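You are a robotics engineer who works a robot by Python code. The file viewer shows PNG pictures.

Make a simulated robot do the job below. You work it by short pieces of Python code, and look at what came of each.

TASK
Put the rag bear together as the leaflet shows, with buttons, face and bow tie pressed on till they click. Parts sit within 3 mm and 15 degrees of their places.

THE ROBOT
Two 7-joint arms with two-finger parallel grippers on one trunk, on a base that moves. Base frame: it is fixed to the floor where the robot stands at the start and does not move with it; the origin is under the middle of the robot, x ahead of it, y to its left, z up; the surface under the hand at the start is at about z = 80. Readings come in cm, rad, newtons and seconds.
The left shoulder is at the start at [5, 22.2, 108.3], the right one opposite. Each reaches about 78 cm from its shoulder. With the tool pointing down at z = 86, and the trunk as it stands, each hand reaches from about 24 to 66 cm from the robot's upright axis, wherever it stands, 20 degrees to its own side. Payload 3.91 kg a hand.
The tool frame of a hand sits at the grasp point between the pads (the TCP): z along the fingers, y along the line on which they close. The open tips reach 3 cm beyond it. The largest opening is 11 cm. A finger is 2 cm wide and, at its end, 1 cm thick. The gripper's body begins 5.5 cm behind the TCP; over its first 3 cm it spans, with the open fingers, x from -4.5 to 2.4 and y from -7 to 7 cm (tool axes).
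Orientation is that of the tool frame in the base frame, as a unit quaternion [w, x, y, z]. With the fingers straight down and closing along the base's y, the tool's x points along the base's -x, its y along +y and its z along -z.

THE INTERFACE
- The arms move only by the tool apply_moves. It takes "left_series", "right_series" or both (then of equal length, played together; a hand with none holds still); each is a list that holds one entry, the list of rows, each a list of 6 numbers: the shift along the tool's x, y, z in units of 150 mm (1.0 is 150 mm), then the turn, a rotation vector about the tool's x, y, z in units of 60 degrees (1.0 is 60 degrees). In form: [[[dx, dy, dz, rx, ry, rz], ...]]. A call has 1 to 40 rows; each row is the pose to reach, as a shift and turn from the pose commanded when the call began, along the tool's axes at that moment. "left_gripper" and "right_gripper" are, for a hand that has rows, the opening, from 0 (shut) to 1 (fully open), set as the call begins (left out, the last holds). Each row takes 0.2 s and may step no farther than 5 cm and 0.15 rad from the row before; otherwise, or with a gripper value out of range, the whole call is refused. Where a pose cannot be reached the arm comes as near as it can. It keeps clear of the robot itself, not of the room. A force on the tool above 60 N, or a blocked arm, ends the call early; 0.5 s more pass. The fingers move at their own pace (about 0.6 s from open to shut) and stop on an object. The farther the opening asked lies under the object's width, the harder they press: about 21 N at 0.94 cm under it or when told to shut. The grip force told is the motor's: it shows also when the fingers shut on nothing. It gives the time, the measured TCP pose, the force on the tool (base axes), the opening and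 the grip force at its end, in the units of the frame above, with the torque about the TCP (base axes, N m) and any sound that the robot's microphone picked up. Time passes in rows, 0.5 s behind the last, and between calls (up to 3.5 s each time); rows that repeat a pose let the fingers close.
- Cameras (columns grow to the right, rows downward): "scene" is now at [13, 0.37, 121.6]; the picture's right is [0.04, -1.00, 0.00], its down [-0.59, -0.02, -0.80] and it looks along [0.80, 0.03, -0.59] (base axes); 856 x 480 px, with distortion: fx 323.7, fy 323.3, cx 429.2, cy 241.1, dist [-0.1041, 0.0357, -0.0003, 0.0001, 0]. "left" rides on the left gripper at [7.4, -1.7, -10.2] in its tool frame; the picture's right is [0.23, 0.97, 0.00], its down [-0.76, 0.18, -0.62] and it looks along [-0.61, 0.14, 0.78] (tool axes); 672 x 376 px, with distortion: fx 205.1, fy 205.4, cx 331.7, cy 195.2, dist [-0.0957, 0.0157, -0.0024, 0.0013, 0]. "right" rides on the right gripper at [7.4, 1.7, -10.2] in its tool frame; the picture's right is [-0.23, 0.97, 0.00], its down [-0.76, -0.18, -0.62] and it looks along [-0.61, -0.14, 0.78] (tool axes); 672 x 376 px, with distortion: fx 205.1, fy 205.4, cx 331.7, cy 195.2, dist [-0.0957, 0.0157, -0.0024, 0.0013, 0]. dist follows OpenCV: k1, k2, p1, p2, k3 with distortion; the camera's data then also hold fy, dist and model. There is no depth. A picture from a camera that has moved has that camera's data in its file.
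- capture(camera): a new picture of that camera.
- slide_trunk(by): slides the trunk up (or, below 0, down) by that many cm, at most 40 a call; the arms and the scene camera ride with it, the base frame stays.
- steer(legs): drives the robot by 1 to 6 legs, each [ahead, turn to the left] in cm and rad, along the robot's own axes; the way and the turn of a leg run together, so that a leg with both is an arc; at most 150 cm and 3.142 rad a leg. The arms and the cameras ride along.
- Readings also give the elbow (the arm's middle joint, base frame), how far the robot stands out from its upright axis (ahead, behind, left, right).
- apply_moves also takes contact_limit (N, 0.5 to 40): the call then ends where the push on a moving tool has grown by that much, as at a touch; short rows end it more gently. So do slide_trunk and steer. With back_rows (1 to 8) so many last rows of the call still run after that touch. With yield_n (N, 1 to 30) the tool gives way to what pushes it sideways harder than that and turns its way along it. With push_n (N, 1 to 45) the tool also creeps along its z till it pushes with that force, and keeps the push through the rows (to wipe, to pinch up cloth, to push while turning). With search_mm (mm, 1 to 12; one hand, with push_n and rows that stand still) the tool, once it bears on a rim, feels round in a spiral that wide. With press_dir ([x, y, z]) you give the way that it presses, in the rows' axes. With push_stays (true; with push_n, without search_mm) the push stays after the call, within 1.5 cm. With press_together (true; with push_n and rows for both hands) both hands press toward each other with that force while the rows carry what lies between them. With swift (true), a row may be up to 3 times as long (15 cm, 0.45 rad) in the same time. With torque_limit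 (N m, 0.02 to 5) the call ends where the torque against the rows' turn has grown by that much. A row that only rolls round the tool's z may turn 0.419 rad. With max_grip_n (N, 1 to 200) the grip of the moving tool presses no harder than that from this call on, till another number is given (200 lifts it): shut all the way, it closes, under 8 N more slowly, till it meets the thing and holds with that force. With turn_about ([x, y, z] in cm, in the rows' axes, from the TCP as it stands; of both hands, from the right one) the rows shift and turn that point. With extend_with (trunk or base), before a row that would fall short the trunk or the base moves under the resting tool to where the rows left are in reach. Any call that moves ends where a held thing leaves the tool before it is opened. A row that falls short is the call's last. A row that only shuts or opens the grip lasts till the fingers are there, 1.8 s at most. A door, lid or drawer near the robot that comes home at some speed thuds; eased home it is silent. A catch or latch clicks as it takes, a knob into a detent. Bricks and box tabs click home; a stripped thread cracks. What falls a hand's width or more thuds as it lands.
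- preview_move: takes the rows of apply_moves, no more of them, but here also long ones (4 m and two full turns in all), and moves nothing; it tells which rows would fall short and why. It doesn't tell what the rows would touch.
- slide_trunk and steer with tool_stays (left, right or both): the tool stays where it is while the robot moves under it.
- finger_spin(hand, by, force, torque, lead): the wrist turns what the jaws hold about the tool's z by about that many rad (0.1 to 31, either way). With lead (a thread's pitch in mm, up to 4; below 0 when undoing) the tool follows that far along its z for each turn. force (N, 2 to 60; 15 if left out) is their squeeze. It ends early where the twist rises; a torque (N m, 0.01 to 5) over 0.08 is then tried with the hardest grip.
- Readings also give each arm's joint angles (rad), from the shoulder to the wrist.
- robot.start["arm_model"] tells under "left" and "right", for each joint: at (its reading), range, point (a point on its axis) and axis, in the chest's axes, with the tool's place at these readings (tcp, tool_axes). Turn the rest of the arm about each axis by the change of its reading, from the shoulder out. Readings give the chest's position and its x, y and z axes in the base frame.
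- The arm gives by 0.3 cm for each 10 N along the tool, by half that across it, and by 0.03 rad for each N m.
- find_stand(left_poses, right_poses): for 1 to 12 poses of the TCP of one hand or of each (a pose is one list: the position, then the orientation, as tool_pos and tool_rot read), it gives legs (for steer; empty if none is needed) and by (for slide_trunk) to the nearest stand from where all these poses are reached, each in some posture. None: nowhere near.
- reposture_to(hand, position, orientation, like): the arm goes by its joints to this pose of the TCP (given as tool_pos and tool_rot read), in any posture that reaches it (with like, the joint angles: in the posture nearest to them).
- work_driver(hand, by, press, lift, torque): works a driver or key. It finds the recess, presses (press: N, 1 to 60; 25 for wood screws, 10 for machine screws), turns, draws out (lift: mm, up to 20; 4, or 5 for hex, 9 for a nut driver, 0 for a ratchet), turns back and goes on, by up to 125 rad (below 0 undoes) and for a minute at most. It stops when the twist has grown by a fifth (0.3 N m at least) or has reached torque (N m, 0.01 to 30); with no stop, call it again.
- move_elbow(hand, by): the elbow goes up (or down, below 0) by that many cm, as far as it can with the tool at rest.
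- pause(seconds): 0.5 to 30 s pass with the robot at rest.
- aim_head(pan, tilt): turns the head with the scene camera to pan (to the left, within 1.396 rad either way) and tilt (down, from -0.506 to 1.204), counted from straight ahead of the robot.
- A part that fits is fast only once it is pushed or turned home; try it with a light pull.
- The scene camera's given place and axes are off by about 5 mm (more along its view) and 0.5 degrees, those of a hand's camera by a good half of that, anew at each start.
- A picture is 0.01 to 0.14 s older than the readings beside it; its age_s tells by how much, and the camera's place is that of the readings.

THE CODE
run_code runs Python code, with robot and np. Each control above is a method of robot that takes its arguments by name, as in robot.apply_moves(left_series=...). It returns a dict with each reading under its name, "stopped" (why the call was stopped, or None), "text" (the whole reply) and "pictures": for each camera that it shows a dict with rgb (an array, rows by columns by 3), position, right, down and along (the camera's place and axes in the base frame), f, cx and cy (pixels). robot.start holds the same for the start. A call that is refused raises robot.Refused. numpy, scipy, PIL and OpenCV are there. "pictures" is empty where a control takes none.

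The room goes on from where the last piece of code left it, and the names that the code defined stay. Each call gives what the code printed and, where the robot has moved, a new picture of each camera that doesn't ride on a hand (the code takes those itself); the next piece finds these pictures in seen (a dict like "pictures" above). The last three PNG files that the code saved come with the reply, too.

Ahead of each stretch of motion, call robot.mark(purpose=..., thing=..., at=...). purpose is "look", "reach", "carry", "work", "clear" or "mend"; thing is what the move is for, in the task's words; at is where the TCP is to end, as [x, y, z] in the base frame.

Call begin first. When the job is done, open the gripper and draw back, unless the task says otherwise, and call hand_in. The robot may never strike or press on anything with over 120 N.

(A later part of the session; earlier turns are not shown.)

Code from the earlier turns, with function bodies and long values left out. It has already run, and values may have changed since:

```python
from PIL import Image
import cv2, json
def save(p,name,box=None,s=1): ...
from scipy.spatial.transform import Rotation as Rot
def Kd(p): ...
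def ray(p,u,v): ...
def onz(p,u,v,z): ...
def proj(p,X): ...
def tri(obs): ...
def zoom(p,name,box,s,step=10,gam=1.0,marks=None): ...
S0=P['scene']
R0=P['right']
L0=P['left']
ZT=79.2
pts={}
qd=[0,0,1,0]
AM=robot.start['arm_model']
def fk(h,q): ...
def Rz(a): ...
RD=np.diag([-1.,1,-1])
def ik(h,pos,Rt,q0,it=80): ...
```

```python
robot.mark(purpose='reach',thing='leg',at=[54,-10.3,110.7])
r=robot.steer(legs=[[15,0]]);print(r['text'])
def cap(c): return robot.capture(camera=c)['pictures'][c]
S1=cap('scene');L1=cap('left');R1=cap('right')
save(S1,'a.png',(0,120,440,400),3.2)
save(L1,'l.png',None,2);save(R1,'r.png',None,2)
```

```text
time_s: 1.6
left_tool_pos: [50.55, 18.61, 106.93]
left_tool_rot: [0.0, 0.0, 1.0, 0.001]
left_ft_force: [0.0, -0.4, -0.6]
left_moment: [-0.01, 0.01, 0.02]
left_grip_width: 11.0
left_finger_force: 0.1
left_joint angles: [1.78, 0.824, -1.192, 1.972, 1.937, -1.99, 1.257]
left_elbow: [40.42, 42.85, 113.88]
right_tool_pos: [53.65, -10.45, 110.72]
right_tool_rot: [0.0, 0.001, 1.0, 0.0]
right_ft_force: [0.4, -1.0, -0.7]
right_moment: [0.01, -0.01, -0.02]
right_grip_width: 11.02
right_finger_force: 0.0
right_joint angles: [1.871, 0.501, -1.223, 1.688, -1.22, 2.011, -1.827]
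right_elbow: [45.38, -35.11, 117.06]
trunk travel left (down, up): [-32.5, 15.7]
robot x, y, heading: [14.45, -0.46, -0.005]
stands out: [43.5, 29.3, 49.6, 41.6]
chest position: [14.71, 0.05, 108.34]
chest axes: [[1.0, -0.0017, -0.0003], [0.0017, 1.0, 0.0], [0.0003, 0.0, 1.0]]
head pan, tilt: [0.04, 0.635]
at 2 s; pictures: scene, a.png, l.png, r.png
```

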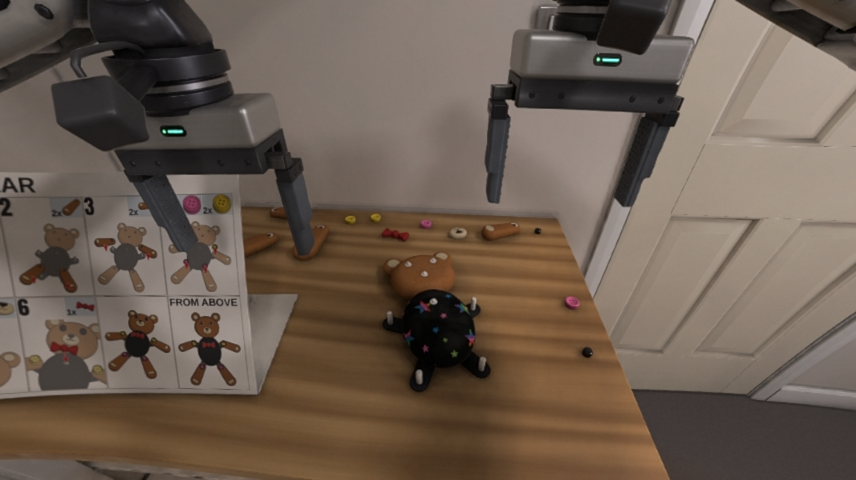

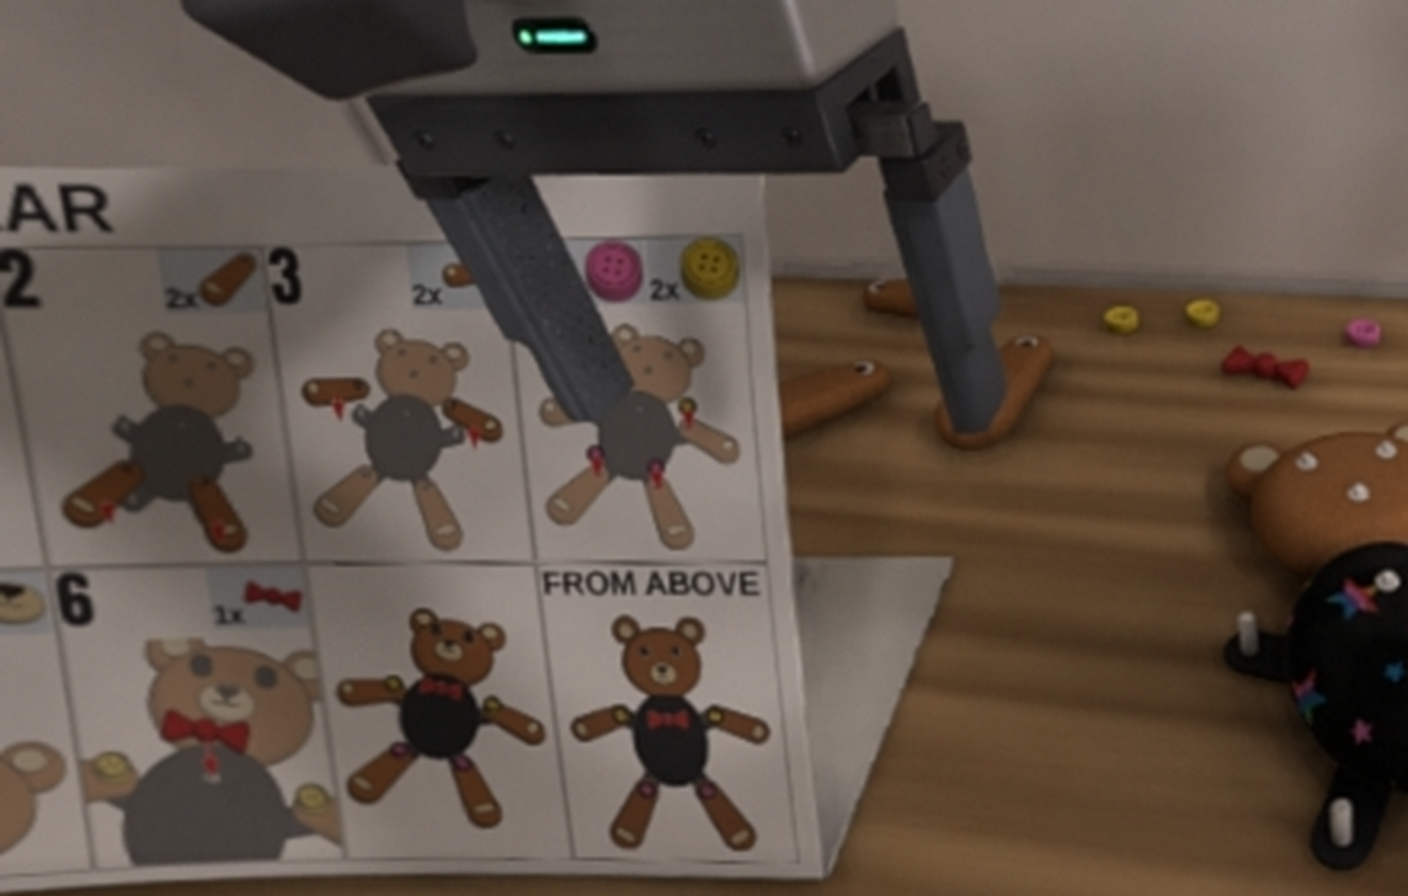

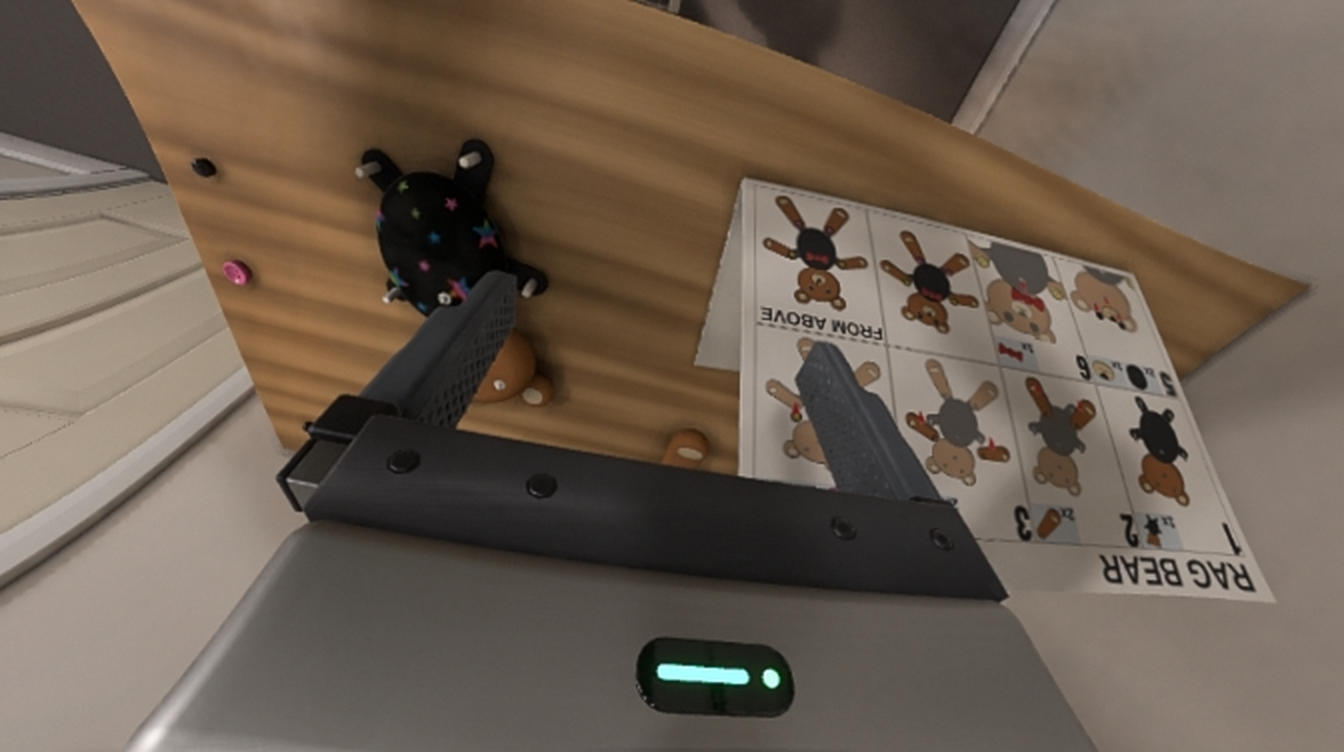

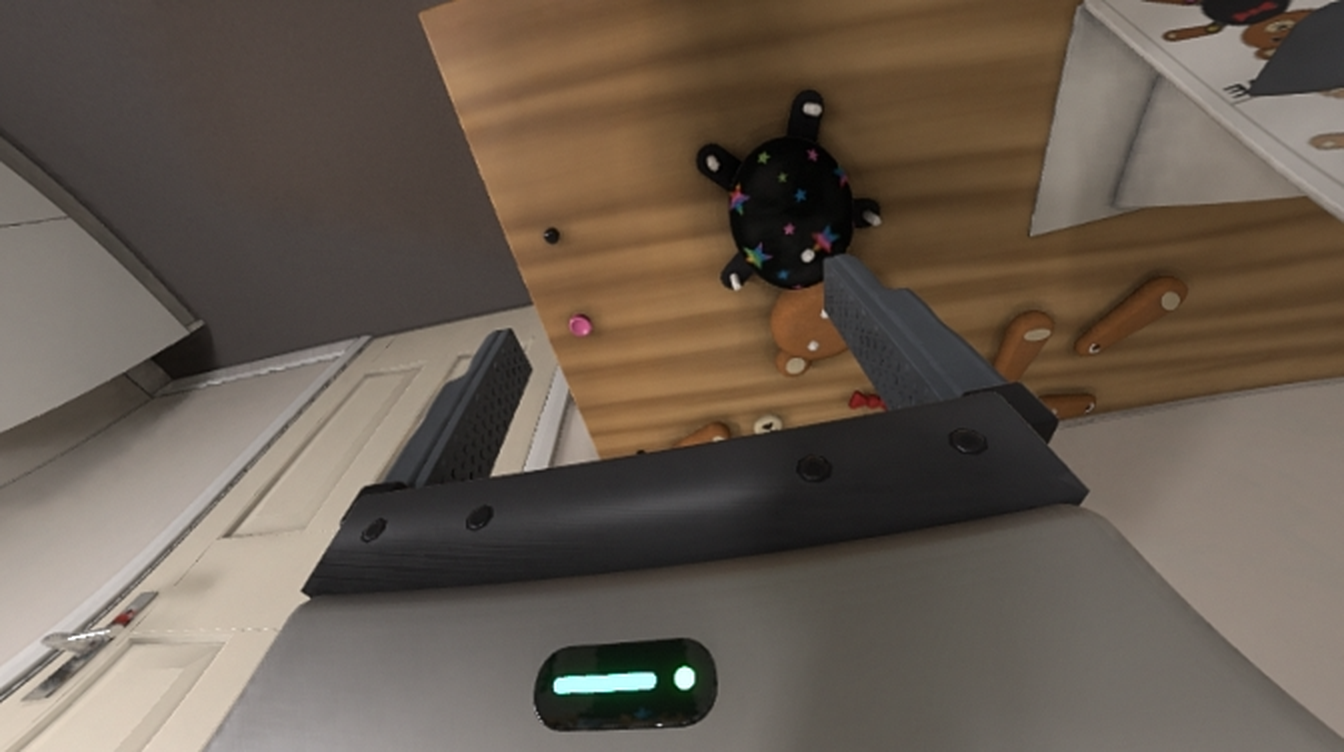

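```python
zoom(R1,'r.png',(330,30,610,230),5.5,gam=0.75)
zoom(S1,'a.png',(230,195,550,400),4.8,gam=0.75)
# rectified leaflet panel from above
print(onz(L1,340,7,0),onz(L1,340,7,15),onz(L1,340,7,30))
def ortho(p,O,ex,ey,w,h,res):
    a,b=np.meshgrid(np.arange(int(w/res))*res,np.arange(int(h/res))*res)
    X=np.array(O)+a[...,None]*np.array(ex)+b[...,None]*np.array(ey)
    uv=proj(p,X.reshape(-1,3)).reshape(a.shape+(2,)).astype(np.float32)
    return cv2.remap(p['rgb'],uv[...,0],uv[...,1],cv2.INTER_CUBIC)
BR=tri([(S0,297,313),(S1,258.5,393.5),(L1,372,89.5),(R1,541,3),(R0,514,98)]);print(BR)
TR=tri([(S1,238.5,174.5),(R0,613,252)]);print(TR)
TL=tri([(S0,37,137),(L0,544,333),(L1,637.5,301)]);print(TL)
BL=tri([(S0,64,312),(L0,515,192.5),(L1,566,136.5)]);print(BL)
ex=(BR[0]-BL[0]);ex/=np.linalg.norm(ex);ey=BL[0]-TL[0];ey-=ex*(ey@ex);ey/=np.linalg.norm(ey)
O=BR[0]-ex*12-ey*15
ims=[ortho(p,O,ex,ey,13,16,0.025) for p in (S1,L1,L0)]
Image.fromarray(np.hstack(ims)).save('l.png')
```

```text
[30.11788218 17.71875084  0.        ] [31.78453548 17.63060014 15.        ] [33.45118879 17.54244943 30.        ]
(array([48.35578459, 24.94604742, 79.39033643]), [[-2.5, 0.1], [-2.1, 0.8], [-1.9, -1.7], [-1.6, 1.4], [-0.7, 1.9]])
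(array([ 61.26351167,  24.18623193, 106.41264793]), [[-0.3, -3.4], [-2.2, -2.9]])
(array([ 60.78624567,  67.52014169, 106.39715921]), [[-2.7, -3.6], [-0.6, -1.3], [-3.3, -2.6]])
(array([45.99125901, 67.77706824, 79.72773833]), [[-3.2, -1.5], [-0.3, -0.9], [-2.1, -0.1]])
at 2 s; pictures: r.png, a.png, l.png
```

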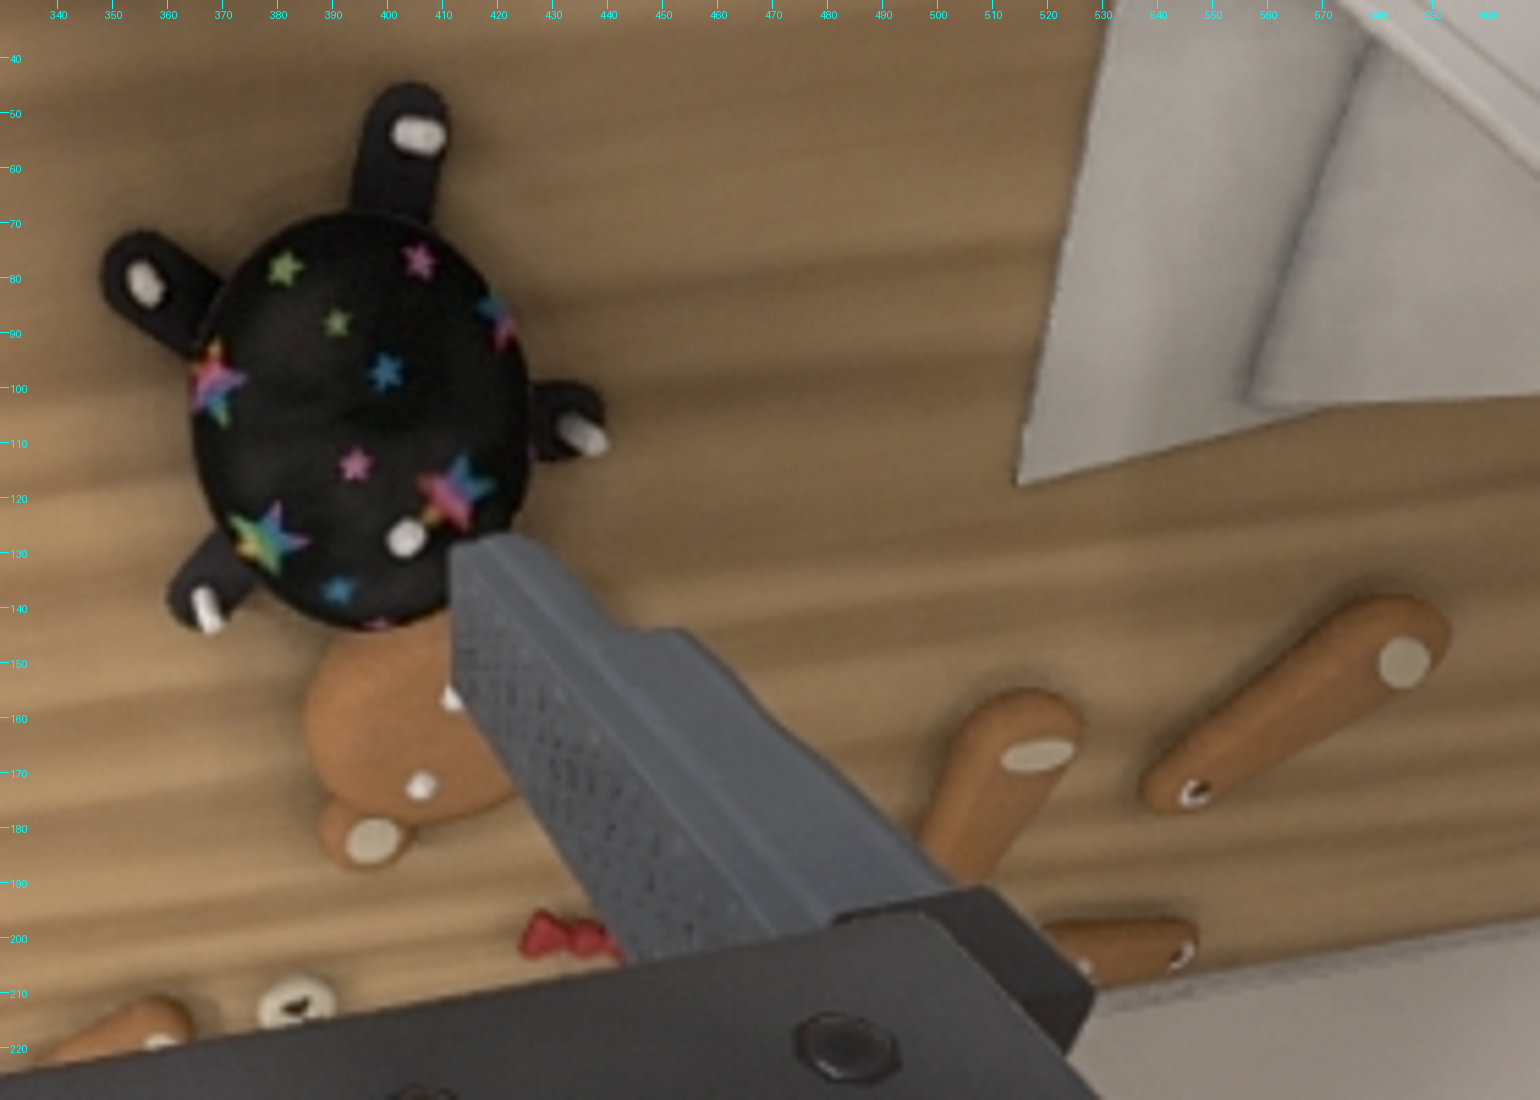

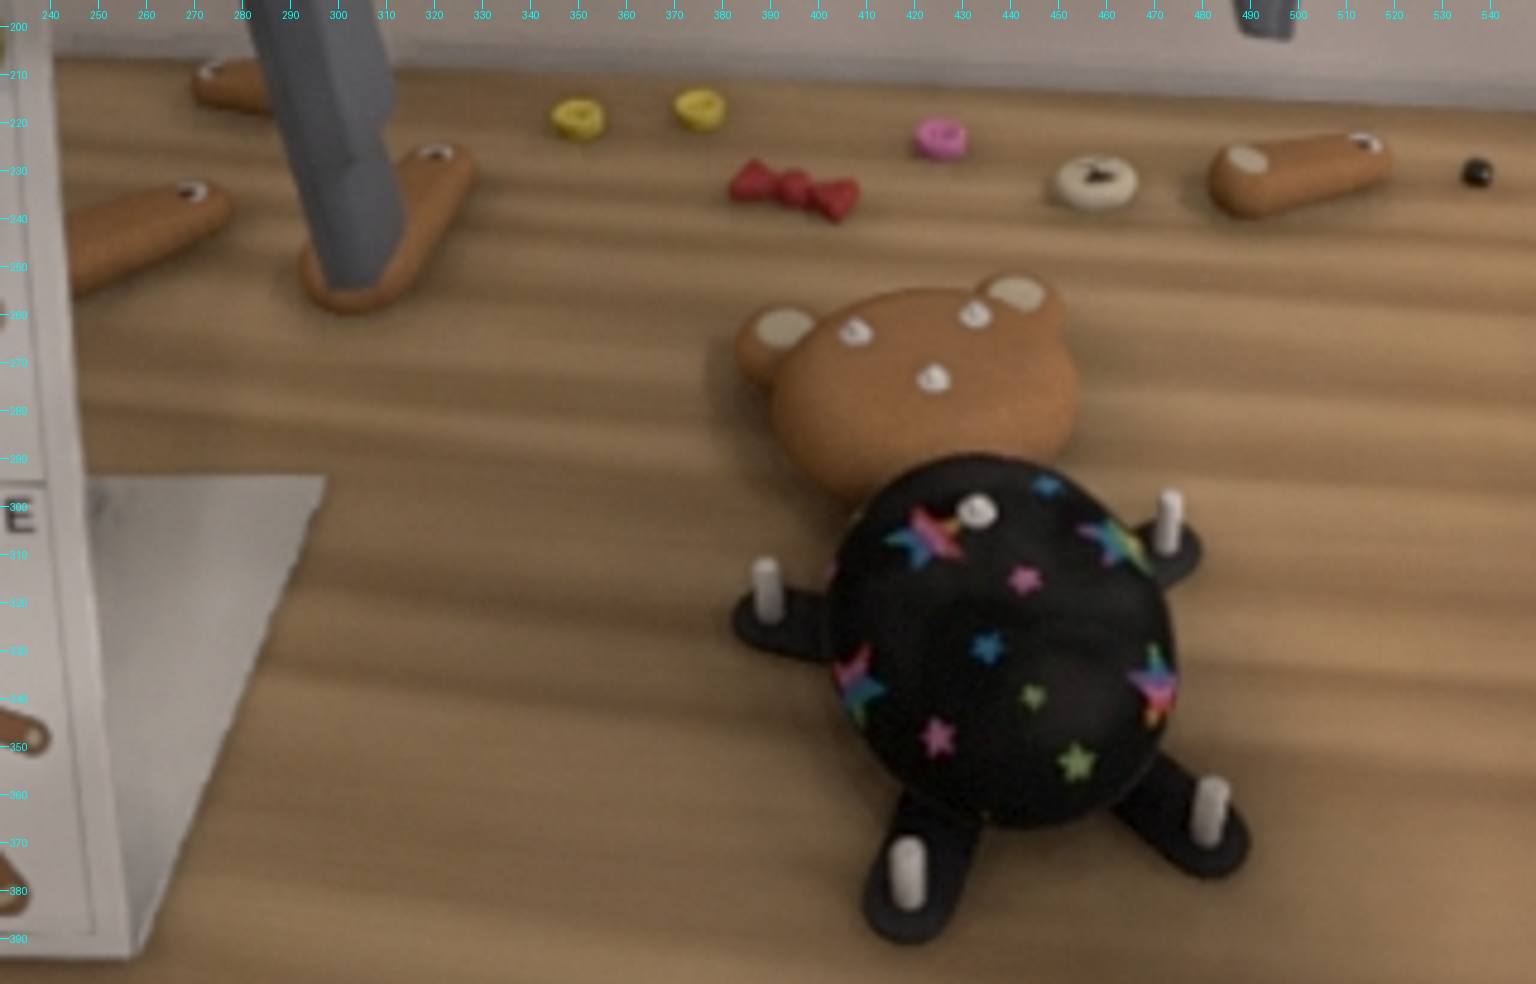

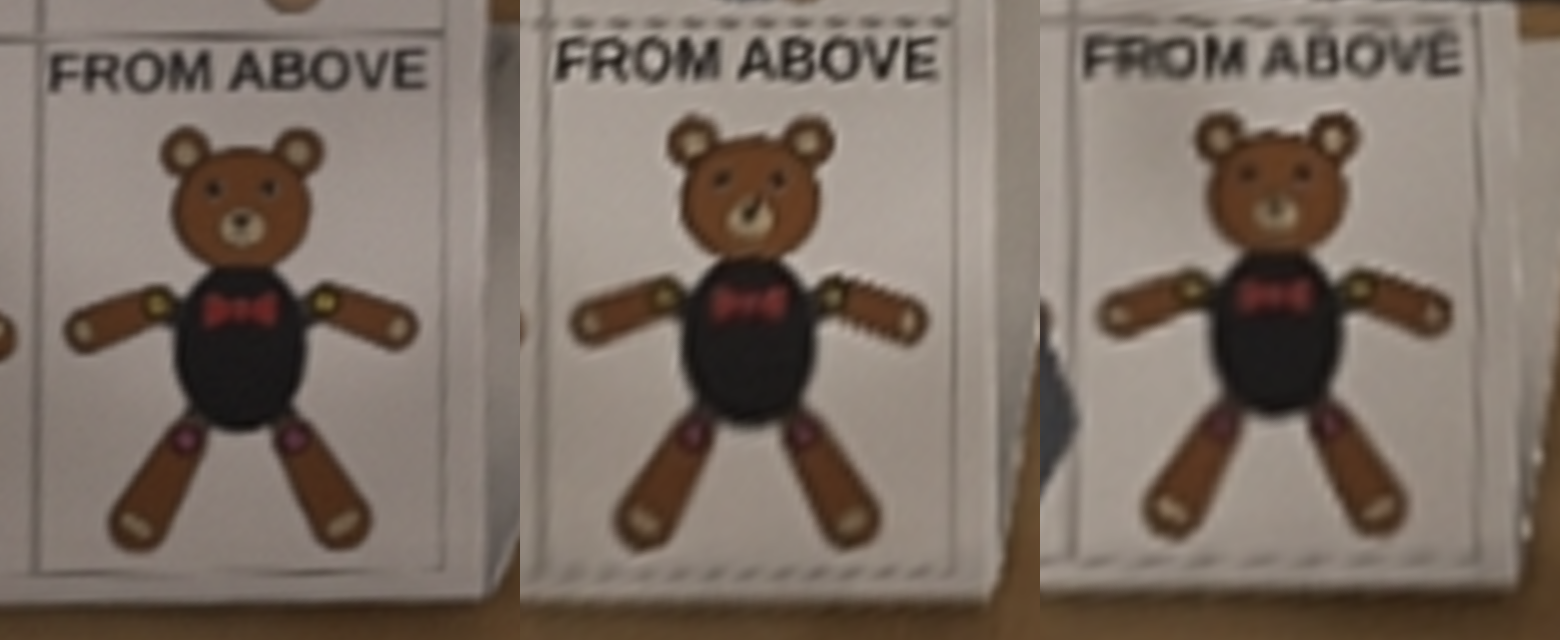

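```python
from scipy.optimize import least_squares
def cen(p,u,v,r=4,mode='bright',it=3):
    a=p['rgb'].astype(float)
    for k in range(it):
        u0,v0=int(round(u)),int(round(v));R=int(np.ceil(r))+1
        w=a[v0-R:v0+R+1,u0-R:u0+R+1]
        uu,vv=np.meshgrid(np.arange(u0-R,u0+R+1),np.arange(v0-R,v0+R+1))
        m=np.clip(r+.5-np.hypot(uu-u,vv-v),0,1)
        if mode=='bright': g=w.max(2)
        elif mode=='dark': g=-w.max(2)
        elif mode=='blue': g=w[...,2]
        elif mode=='pink': g=w[...,2]-w[...,1]
        elif mode=='yellow': g=(w[...,1]-w[...,2])/(w[...,0]+10)
        lo,hi=np.percentile(g[m>.5],[12,97]);g=np.clip((g-lo)/(hi-lo),0,1);g=np.clip((g-.3)/.4,0,1)*m
        u,v=(g*uu).sum()/g.sum(),(g*vv).sum()/g.sum()
    return u,v
PICS={'S0':(S0,'scene'),'S1':(S1,'scene'),'R0':(R0,'right'),'R1':(R1,'right'),'L0':(L0,'left'),'L1':(L1,'left')}
OBS=[]
def add(pic,name,u,v,r=None,mode='bright',w=1.):
    if r: u,v=cen(PICS[pic][0],u,v,r,mode)
    OBS.append((pic,name,u,v,w))
st={'S0':dict(sb=(437.5,263.3),sp=(443.7,254.1),sg=(445.3,269.7),sG=(452.5,279.9),sP=(429.5,276.1),st=(447.9,241.1)),
 'S1':dict(sb=(435.3,329.3),sp=(442.8,315),sg=(444.7,339.3),sG=(454,353.3),sP=(424.8,348),st=(447.6,295.6)),
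 'R0':dict(sb=(402,169.5),sp=(397,181),sg=(395,164),sG=(387.6,156),sP=(407.3,155.2),st=(394.3,195.8)),
 'R1':dict(sb=(399.7,97),sp=(394,114),sg=(390.6,88.3),sG=(381,78.3),sP=(405.7,77),st=(391,136.7)),
 'L1':dict(sb=(217,119),sp=(212,133),sg=(207.7,106.6),sP=(225.5,102))}
for k,d in st.items():
    for n,(u,v) in d.items(): add(k,n,u,v,3.5 if n!='st' else 2.5)
for k,u,v in [('S0',561,284.5),('S1',587.5,352),('R0',298.8,177.7),('R1',275.5,117.5),('L0',128.5,155),('L1',101.5,83.5)]: add(k,'eye1',u,v,7,'dark')
for k,u,v in [('S0',551,250.5),('S1',572,302),('R0',308.6,209.5),('R1',290,162.5),('L0',140.3,190.6),('L1',118.5,136)]: add(k,'pink1',u,v,10,'pink')
for k,u,v in [('S0',525,199),('S1',537.5,230.5)]: add(k,'eye2',u,v,5,'dark')
for k,u,v in [('S0',435.3,217),('S1',432.7,260),('R1',406,172.3)]: add(k,'studER',u,v,4,'blue',.6)
for k,u,v in [('S0',414.5,219.3),('S1',407.7,263.6),('L1',250,192)]: add(k,'studEL',u,v,4,'blue',.6)
for k,u,v in [('S0',428,226),('S1',424,273.3),('R0',411.5,208.5)]: add(k,'studN',u,v,4,'blue',.6)
for k,u,v in [('S0',435.6,244.4),('S1',433,301),('R0',404.4,189.5),('R1',403.3,127.2),('L1',222,149)]: add(k,'studB',u,v,5,'blue',.6)
for k,u,v in [('S0',322.3,245),('S1',297.8,293.8),('R1',514.4,117.6),('L0',331,226),('L1',347.5,182)]: add(k,'leafFR',u,v,w=.4)
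for k,u,v in [('S0',623,382),('R0',249,99),('L0',66,46),('R1',209.5,7)]: add(k,'corner',u,v,w=.3)
CAL={c:np.zeros(6) for c in ('scene','left','right')}
def corr(p,c,d=None):
    d=np.zeros(6) if d is None else d
    B=np.array([p['right'],p['down'],p['along']]).T
    U,_,Vt=np.linalg.svd(B);B=U@Vt
    q=dict(p);q['position']=np.array(p['position'])+B@c[:3]+d[:3]
    B=Rot.from_rotvec(d[3:]).as_matrix()@B@Rot.from_rotvec(c[3:]).as_matrix()
    q['right'],q['down'],q['along']=B.T
    return q
DEL={};PT={}
def C(k): return corr(PICS[k][0],CAL[PICS[k][1]],DEL.get(k))
def BA(sp=0.07,sr=0.002,px=0.4,extra=None,quiet=False):
    names=sorted({o[1] for o in OBS});pk=sorted({o[0] for o in OBS});cams=list(CAL)
    names=[n for n in names if sum(o[1]==n for o in OBS)>1]
    ob=[o for o in OBS if o[1] in names]
    X0=np.array([PT[n] if n in PT else tri([(C(o[0]),o[2],o[3]) for o in ob if o[1]==n])[0] for n in names])
    x0=np.r_[np.concatenate([CAL[c] for c in cams]),np.concatenate([DEL.get(k,np.zeros(6)) for k in pk]),X0.ravel()]
    sc={'scene':np.r_[.3,.3,.6,[.006]*3],'left':np.r_[.18,.18,.35,[.004]*3],'right':np.r_[.18,.18,.35,[.004]*3]}
    by={k:[o for o in ob if o[0]==k] for k in pk}
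    def un(x): return dict(zip(cams,x[:18].reshape(3,6))),dict(zip(pk,x[18:18+6*len(pk)].reshape(-1,6))),dict(zip(names,x[18+6*len(pk):].reshape(-1,3)))
    def f(x,show=False):
        c,d,X=un(x);res=[]
        for k in pk:
            if by[k]:
                q=corr(PICS[k][0],c[PICS[k][1]],d[k])
                e=proj(q,[X[o[1]] for o in by[k]])-np.array([o[2:4] for o in by[k]])
                if show: print(k,len(e),'rms',np.sqrt((e**2).mean()).round(2),[(o[1],ee.round(1).tolist()) for o,ee in zip(by[k],e) if np.hypot(*ee)>1.0])
                res.append((e*np.array([o[4] for o in by[k]])[:,None]/px).ravel())
            res.append(d[k]/np.r_[[sp]*3,[sr]*3])
        for cc in cams: res.append(c[cc]/sc[cc])
        if extra: res.append(extra(c,d,X))
        return np.concatenate(res)
    s=least_squares(f,x0,loss='soft_l1',f_scale=2,x_scale='jac')
    c,d,X=un(s.x);CAL.update(c);DEL.update(d);PT.update(X)
    if not quiet:
        f(s.x,True)
        for cc in cams: print(cc,CAL[cc].round(3))
    return s
BA()
for n in PT: print(n,PT[n].round(2))
```

```text
L0 4 rms 0.13 []
L1 9 rms 0.23 []
R0 11 rms 0.18 []
R1 12 rms 0.12 []
S0 15 rms 0.43 [('st', [-0.4, 2.3])]
S1 14 rms 0.2 []
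scene [-0.024 -0.078 -0.32  -0.001  0.     0.002]
left [-0.015 -0.114 -0.121  0.001 -0.002 -0.002]
right [ 0.054  0.079  0.22  -0.001  0.001  0.004]
corner [ 37.33 -26.47  79.18]
eye1 [ 56.73 -22.51  79.76]
eye2 [ 90.03 -22.45  79.24]
leafFR [67.61 26.1  79.49]
pink1 [ 66.93 -23.26  79.95]
sG [53.92 -2.01 83.08]
sP [54.52  2.   83.27]
sb [57.36  0.66 83.85]
sg [55.62 -0.74 83.87]
sp [60.1  -0.48 83.86]
st [64.11 -1.29 84.13]
studB [62.88  1.08 83.91]
studEL [72.02  5.88 83.7 ]
studER [73.19  1.43 83.72]
studN [69.54  2.82 83.7 ]
at 2 s; pictures: none, as the robot has not moved
```

```python
def T(*o): 
    X,e=tri([(C(k),u,v) for k,u,v in o]);return X.round(2),e
print('hipL base',T(('S0',424.6,302.8),('S1',419.2,381.8),('R1',403.8,53.8),('R0',405.6,134.2),('L1',238.3,78.3)))
print('hipL top',T(('S0',424.6,292.6),('S1',418.6,371),('R1',407.2,54.2),('R0',409.3,138.3),('L1',232.3,80.7)))
print('hipR base',T(('S0',474.6,294.6),('S1',481,368.8),('R1',355.2,80),('R0',365.8,152.2),('L1',188,83.6),('L0',198,157.3)))
print('hipR top',T(('S0',475.3,284.8),('S1',482.2,358.6),('R1',356.4,82.3),('R0',367.6,157.3),('L1',180,86.2),('L0',192.5,162.8)))
print('shL base',T(('S0',400.3,263.8),('S1',389.8,322.6),('R1',432.8,107.3),('L0',262.6,198.4)))
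print('shL top',T(('S0',399.8,254.2),('S1',389,312.4),('R1',437.3,110),('L0',260.3,204.4)))
print('shR base',T(('S0',468.4,254.3),('S1',472.8,308.6),('R1',366,138.3),('R0',373.6,192.2)))
print('shR top',T(('S0',468.8,245),('S1',473.6,298.2),('R1',367.8,142.8),('R0',375,198)))
print('legB hole',T(('S1',269.7,234.4),('R1',547,173.6)))
print('legB paw',T(('R0',556,198.3),('R1',584.7,150)))
print('legA hole',T(('S0',338.2,195),('S1',320.5,226.3)),onz(C('S1'),320.5,226.3,81.5))
print('legA paw',T(('S0',324.2,208.5),('R1',518,166.7),('L1',344.5,226)))
print('armL hole',T(('S1',273.5,209.2),('R1',544.3,203)))
print('armL paw',onz(C('S0'),316.5,182,81.8))
print('armR hole',T(('S0',505,193.7),('S1',513.7,224.4)),onz(C('S1'),513.7,224.4,81.4))
print('armR paw',T(('S0',483.5,195.7),('S1',489.2,227.9)),onz(C('S1'),489.2,227.9,81.8))
for n,(u,v) in dict(y1=(375.3,217.2),y2=(350,219.2),pink2=(425.5,223.5),nose=(457.8,232.5),bow=(395,234),eye2=(537.3,230.5)).items(): print(n,onz(C('S1'),u,v,79.85).round(1))
for u,v in [(240,206.3),(400,211),(550,217)]: print('back edge',onz(C('S1'),u,v,79.3).round(1))
print('door floor',onz(C('S1'),640,391,0),onz(C('S1'),745,393,0),onz(C('S1'),765,401,0),onz(C('S1'),850,408,0))
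top=[ortho(C(k),[100,55,81.],[0,-1,0],[-1,0,0],85,60,0.06) for k in ('S1','R1')]
Image.fromarray(top[0]).save('a.png');Image.fromarray(top[1]).save('r.png')
```

```text
hipL base (array([51.47,  2.78, 79.68]), [[-0.0, 0.2], [-0.5, -0.4], [-0.4, 0.0], [0.1, -0.2], [-0.4, 0.2]])
hipL top (array([51.41,  2.75, 82.25]), [[-0.0, 0.3], [-0.1, 0.9], [0.6, 0.3], [-0.0, 0.4], [-0.6, 0.0]])
hipR base (array([53.79, -6.08, 79.74]), [[-0.1, -0.1], [-0.1, -0.5], [-0.3, 0.0], [-0.1, 0.1], [-0.4, -0.6], [0.5, -0.0]])
hipR top (array([53.78, -6.02, 82.15]), [[0.1, 0.0], [0.1, 0.2], [0.2, -0.0], [-0.1, 0.2], [-0.3, -0.3], [0.3, 0.2]])
shL base (array([61.7 ,  8.07, 79.87]), [[0.3, -0.3], [0.5, -0.4], [0.2, -0.4], [0.6, -0.3]])
shL top (array([61.62,  8.04, 82.28]), [[0.3, 0.1], [0.3, 0.4], [0.6, 0.2], [0.0, 0.1]])
shR base (array([65.38, -5.64, 79.65]), [[0.0, 0.0], [-0.2, -0.2], [0.2, -0.1], [-0.3, -0.0]])
shR top (array([65.33, -5.6 , 82.13]), [[0.3, 0.0], [0.0, 0.4], [0.2, 0.1], [0.1, 0.2]])
legB hole (array([83.36, 37.88, 81.45]), [[0.1, 0.1], [0.1, 0.1]])
legB paw (array([77.74, 43.99, 82.06]), [[-0.1, -0.0], [0.1, 0.0]])
legA hole (array([87.62, 27.63, 80.98]), [[0.0, 0.0], [-0.0, -0.0]]) [86.85613904 27.28593489 81.5       ]
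legA paw (array([78.98, 28.62, 81.94]), [[-0.0, 0.0], [0.1, 0.2], [-0.0, -0.2]])
armL hole (array([94.76, 42.16, 81.06]), [[0.1, 0.1], [0.1, 0.1]])
armL paw [93.62712593 35.44854612 81.8       ]
armR hole (array([ 90.13, -16.78,  80.87]), [[-0.1, 0.0], [0.1, -0.0]]) [ 89.29900774 -16.51619134  81.4       ]
armR paw (array([ 87.27, -10.68,  81.66]), [[-0.0, 0.0], [0.1, -0.0]]) [ 87.06190853 -10.62746107  81.8       ]
y1 [93.7 16.  79.8]
y2 [92.6 22.1 79.8]
pink2 [91.3  3.7 79.8]
nose [87.8 -3.8 79.8]
bow [86.7 10.3 79.8]
eye2 [ 89.3 -22.2  79.8]
back edge [99.1 54.2 79.3]
back edge [97.6 10.5 79.3]
back edge [ 96.3 -27.2  79.3]
door floor [ 93.62517954 -81.91038253   0.        ] [  93.10905319 -125.02205787    0.        ] [ 9.01321823e+01 -1.30365424e+02 -1.42108547e-14] [  89.78910384 -159.08077845    0.        ]
at 2 s; pictures: a.png, r.png
```

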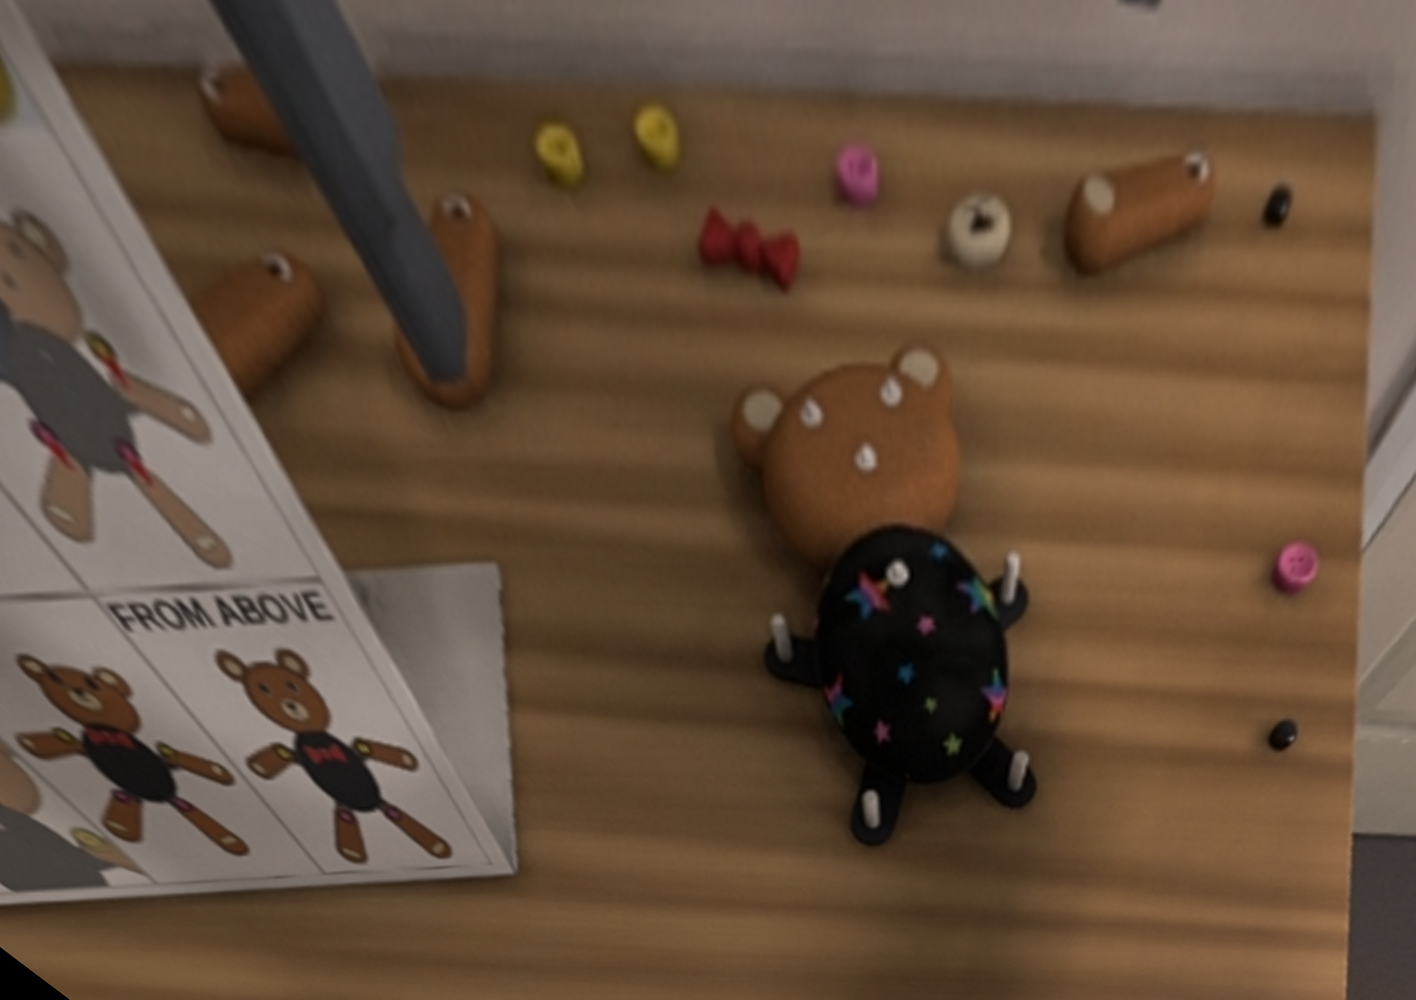

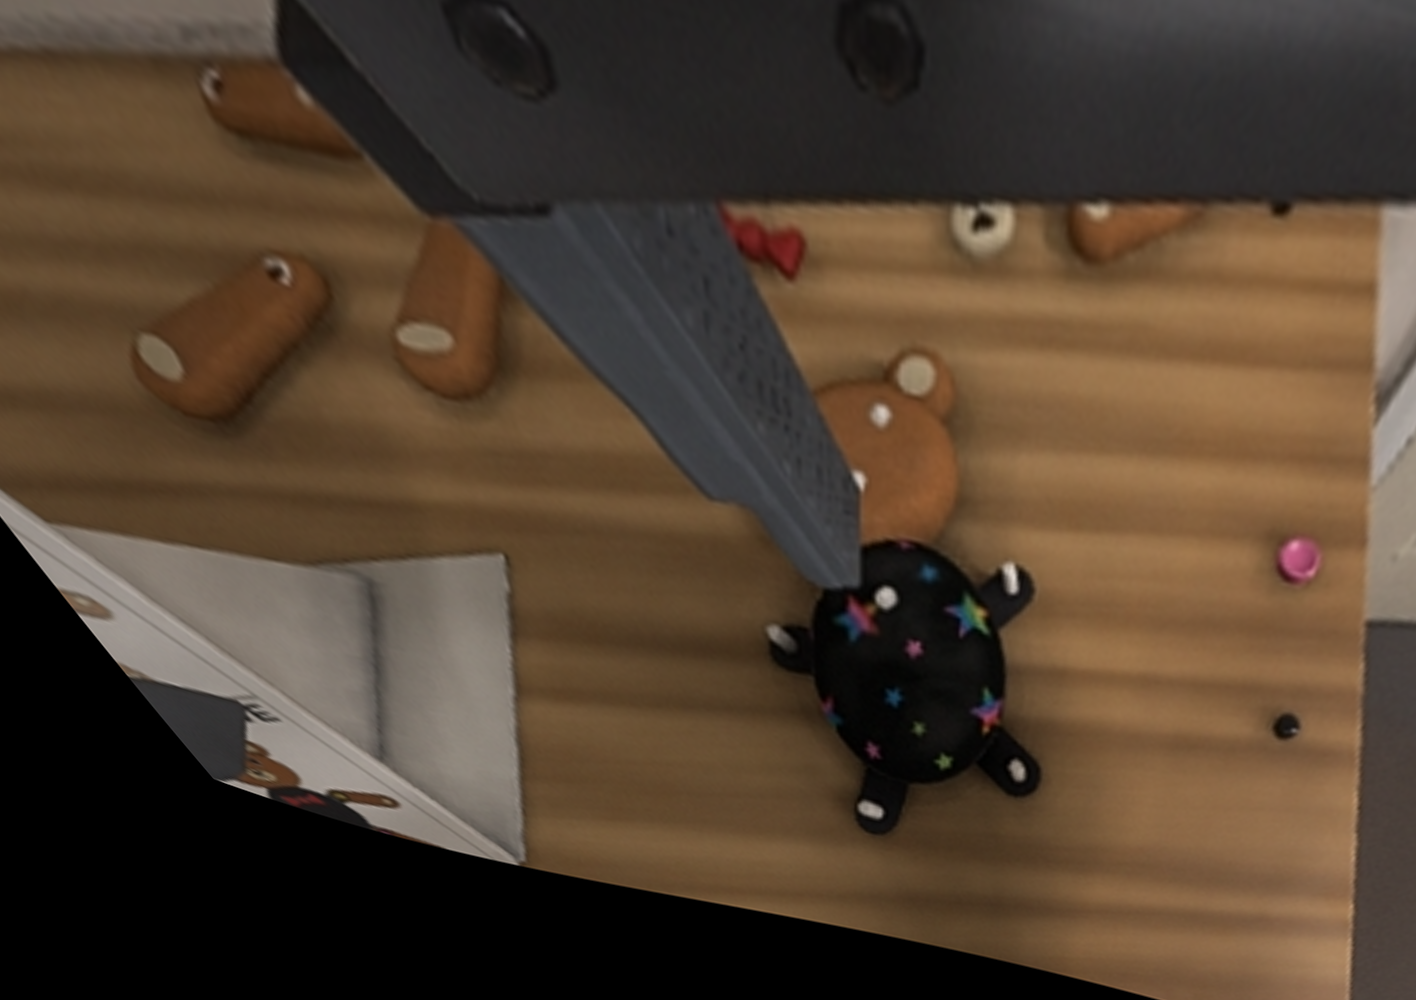

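```python
robot.mark(purpose='reach',thing='leg',at=[53.7,-10.4,116.7])
r=robot.slide_trunk(by=6);print(r['stopped'],r['left_tool_pos'],r['right_tool_pos'],r['chest position'])
robot.mark(purpose='look',thing='bear and parts',at=[53.7,-10.4,116.7])
r=robot.aim_head(pan=-0.6,tilt=1.12);print(r['text'])
S2=cap('scene');R2=cap('right');PICS['S2']=(S2,'scene');PICS['R2']=(R2,'right')
print({k:v for k,v in S2.items() if k!='rgb'})
zoom(S2,'a.png',(0,0,856,480),1.8,step=50,gam=0.7)
```

```text
None [50.55, 18.63, 112.87] [53.74, -10.52, 116.77] [14.82, -0.05, 114.33]
time_s: 4.3
left_tool_pos: [50.59, 18.63, 112.89]
left_tool_rot: [0.0, 0.0, 1.0, 0.001]
left_ft_force: [-0.2, 1.2, -0.8]
left_moment: [-0.01, 0.03, 0.03]
left_grip_width: 11.0
left_finger_force: 0.1
left_joint angles: [1.78, 0.824, -1.192, 1.972, 1.937, -1.99, 1.257]
left_elbow: [41.16, 42.95, 119.58]
right_tool_pos: [53.83, -10.54, 116.81]
right_tool_rot: [0.0, 0.001, 1.0, 0.001]
right_ft_force: [-0.5, -0.4, -0.4]
right_moment: [0.03, 0.0, 0.0]
right_grip_width: 11.02
right_finger_force: 0.1
right_joint angles: [1.869, 0.501, -1.223, 1.689, -1.22, 2.011, -1.827]
right_elbow: [45.24, -35.14, 123.08]
trunk travel left (down, up): [-38.5, 9.7]
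robot x, y, heading: [14.82, -0.23, -0.001]
stands out: [43.5, 29.3, 49.6, 41.7]
chest position: [14.8, -0.05, 114.33]
chest axes: [[1.0, -0.0017, 0.0], [0.0017, 1.0, 0.0], [0.0, 0.0, 1.0]]
head pan, tilt: [-0.599, 1.119]
{'position': array([ 23.99,  -3.6 , 123.84]), 'right': array([-0.5655, -0.8248,  0.    ]), 'down': array([-0.7421,  0.5087, -0.4365]), 'along': array([ 0.36  , -0.2468, -0.8997]), 'f': 323.7, 'cx': 429.2, 'cy': 241.1, 'fy': 323.3, 'dist': array([-1.041e-01,  3.570e-02, -3.000e-04,  1.000e-04,  0.000e+00]), 'model': 'radial', 'age_s': 0.109}
at 4 s; pictures: scene, a.png
```

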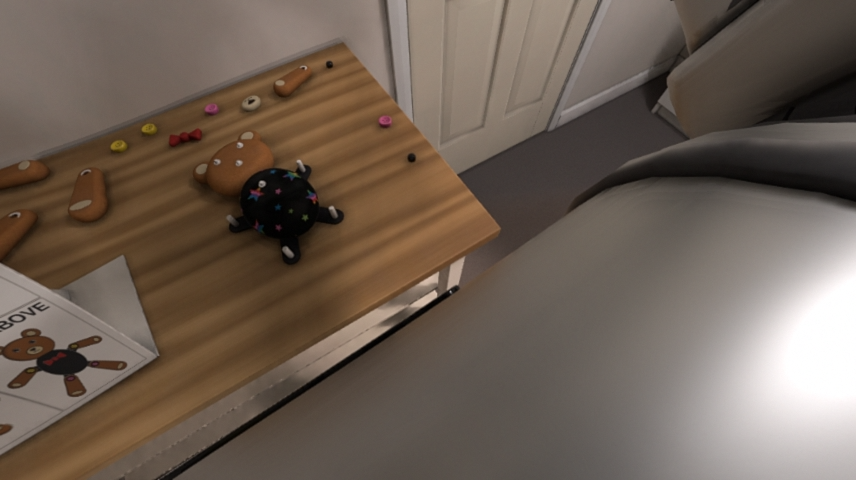

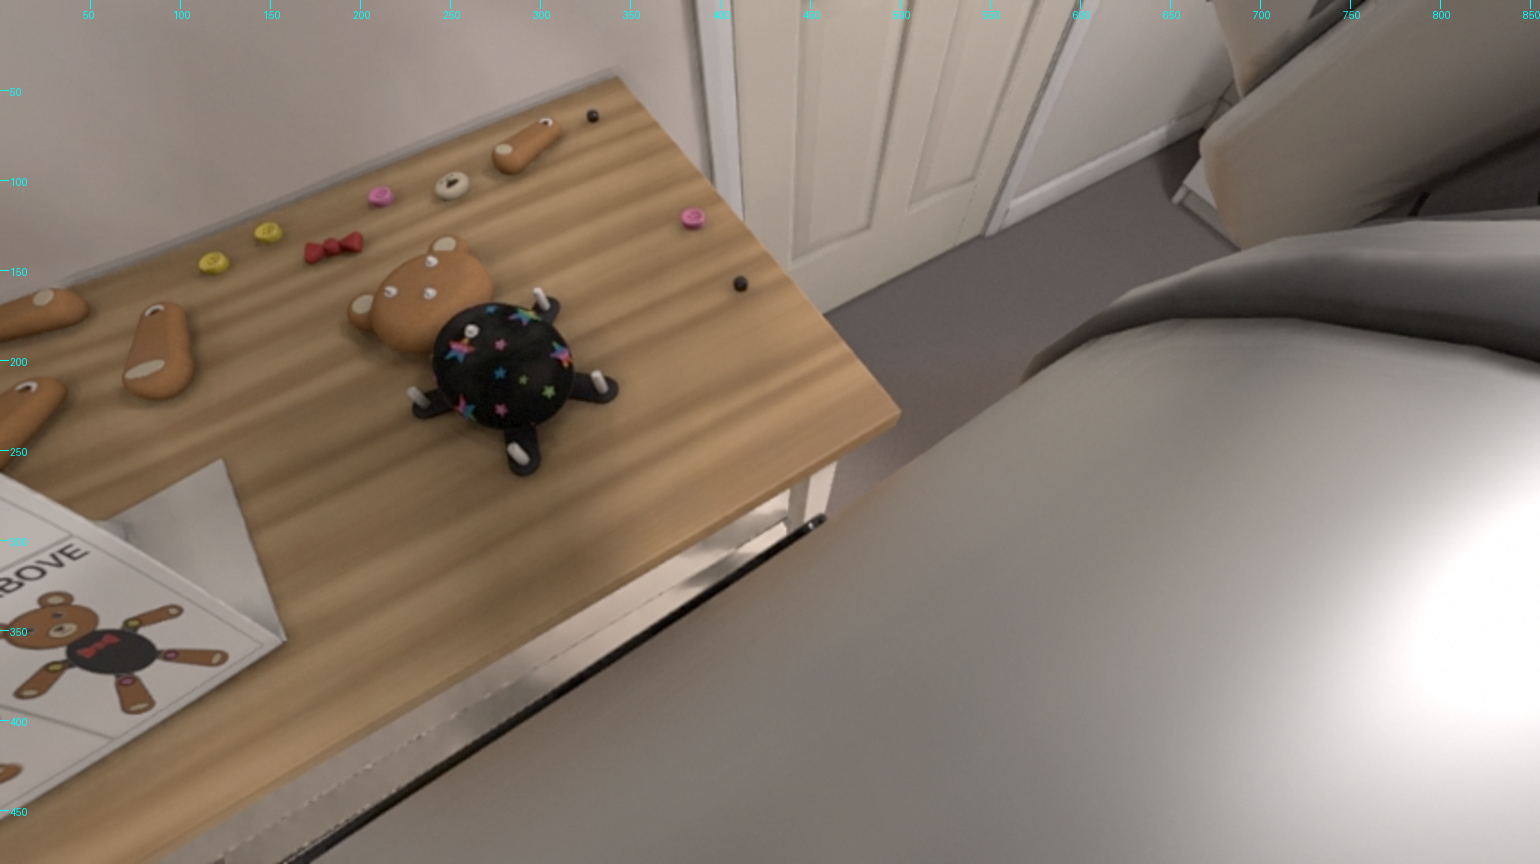

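```python
LAST={}
def q2R(q): return Rot.from_quat([q[1],q[2],q[3],q[0]]).as_matrix()
def upd(r):
    LAST.update({k:v for k,v in r.items() if k!='pictures'});return r
def pose(h='right'): return np.array(LAST[h+'_tool_pos'],float),q2R(LAST[h+'_tool_rot'])
def TR_(head,lean=0,lean_to=180):
    # tool x towards heading 'head'; top of the tool leaning by 'lean' towards heading 'lean_to'
    a=np.radians(lean_to);ax=np.array([-np.sin(a),np.cos(a),0])
    return Rot.from_rotvec(ax*np.radians(lean)).as_matrix()@Rz(head-180)@RD
def show(r,h='right'):
    p,R=pose(h)
    print('t',r['time_s'],'stop',r['stopped'],'| pos',p.round(2),'head',round(np.degrees(np.arctan2(R[1,0],R[0,0])),1),'z',R[:,2].round(3),'F',r[h+'_ft_force'],'w',r[h+'_grip_width'],'gf',r[h+'_finger_force'])
    print('   q',r[h+'_joint angles'],'elb',r[h+'_elbow'],'base',r['robot x, y, heading'],'chest',r['chest position'])
    known=('time_s','left_','right_','trunk travel','robot x','stands out','chest','head pan')
    for l in r['text'].split('\n'):
        if not l.startswith(known): print('   >>',l)
robot.mark(purpose='reach',thing='leg',at=[51,46,116.8])
r=upd(robot.steer(legs=[[0,np.radians(83)],[9,0],[12,np.radians(-28)]]));show(r)
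def snap(k,c='right'):
    r=upd(robot.capture(camera=c));PICS[k]=(r['pictures'][c],c);POSE[k]=pose('right');return PICS[k][0]
POSE={}
snap('S3','scene');snap('R3');snap('L3','left')
save(PICS['R3'][0],'r.png',None,2);save(PICS['L3'][0],'l.png',None,2)
```

```text
t 14.5 stop stopped in leg 3: the robot was blocked (the scanner: something stands in the base's way); the commanded pose is now the measured one | pos [ 46.76  47.21 116.72] head -119.2 z [-0.002 -0.001 -1.   ] F [-0.1, -0.9, 0.2] w 11.02 gf 0.1
   q [1.869, 0.501, -1.222, 1.688, -1.222, 2.011, -1.827] elb [64.15, 27.94, 123.02] base [18.62, 18.2, 1.061] chest [18.63, 18.21, 114.25]
   >> stops so far: 1
   >> stopped in leg 3: the robot was blocked (the scanner: something stands in the base's way); the commanded pose is now the measured one
at 14 s; pictures: scene, r.png, l.png
```

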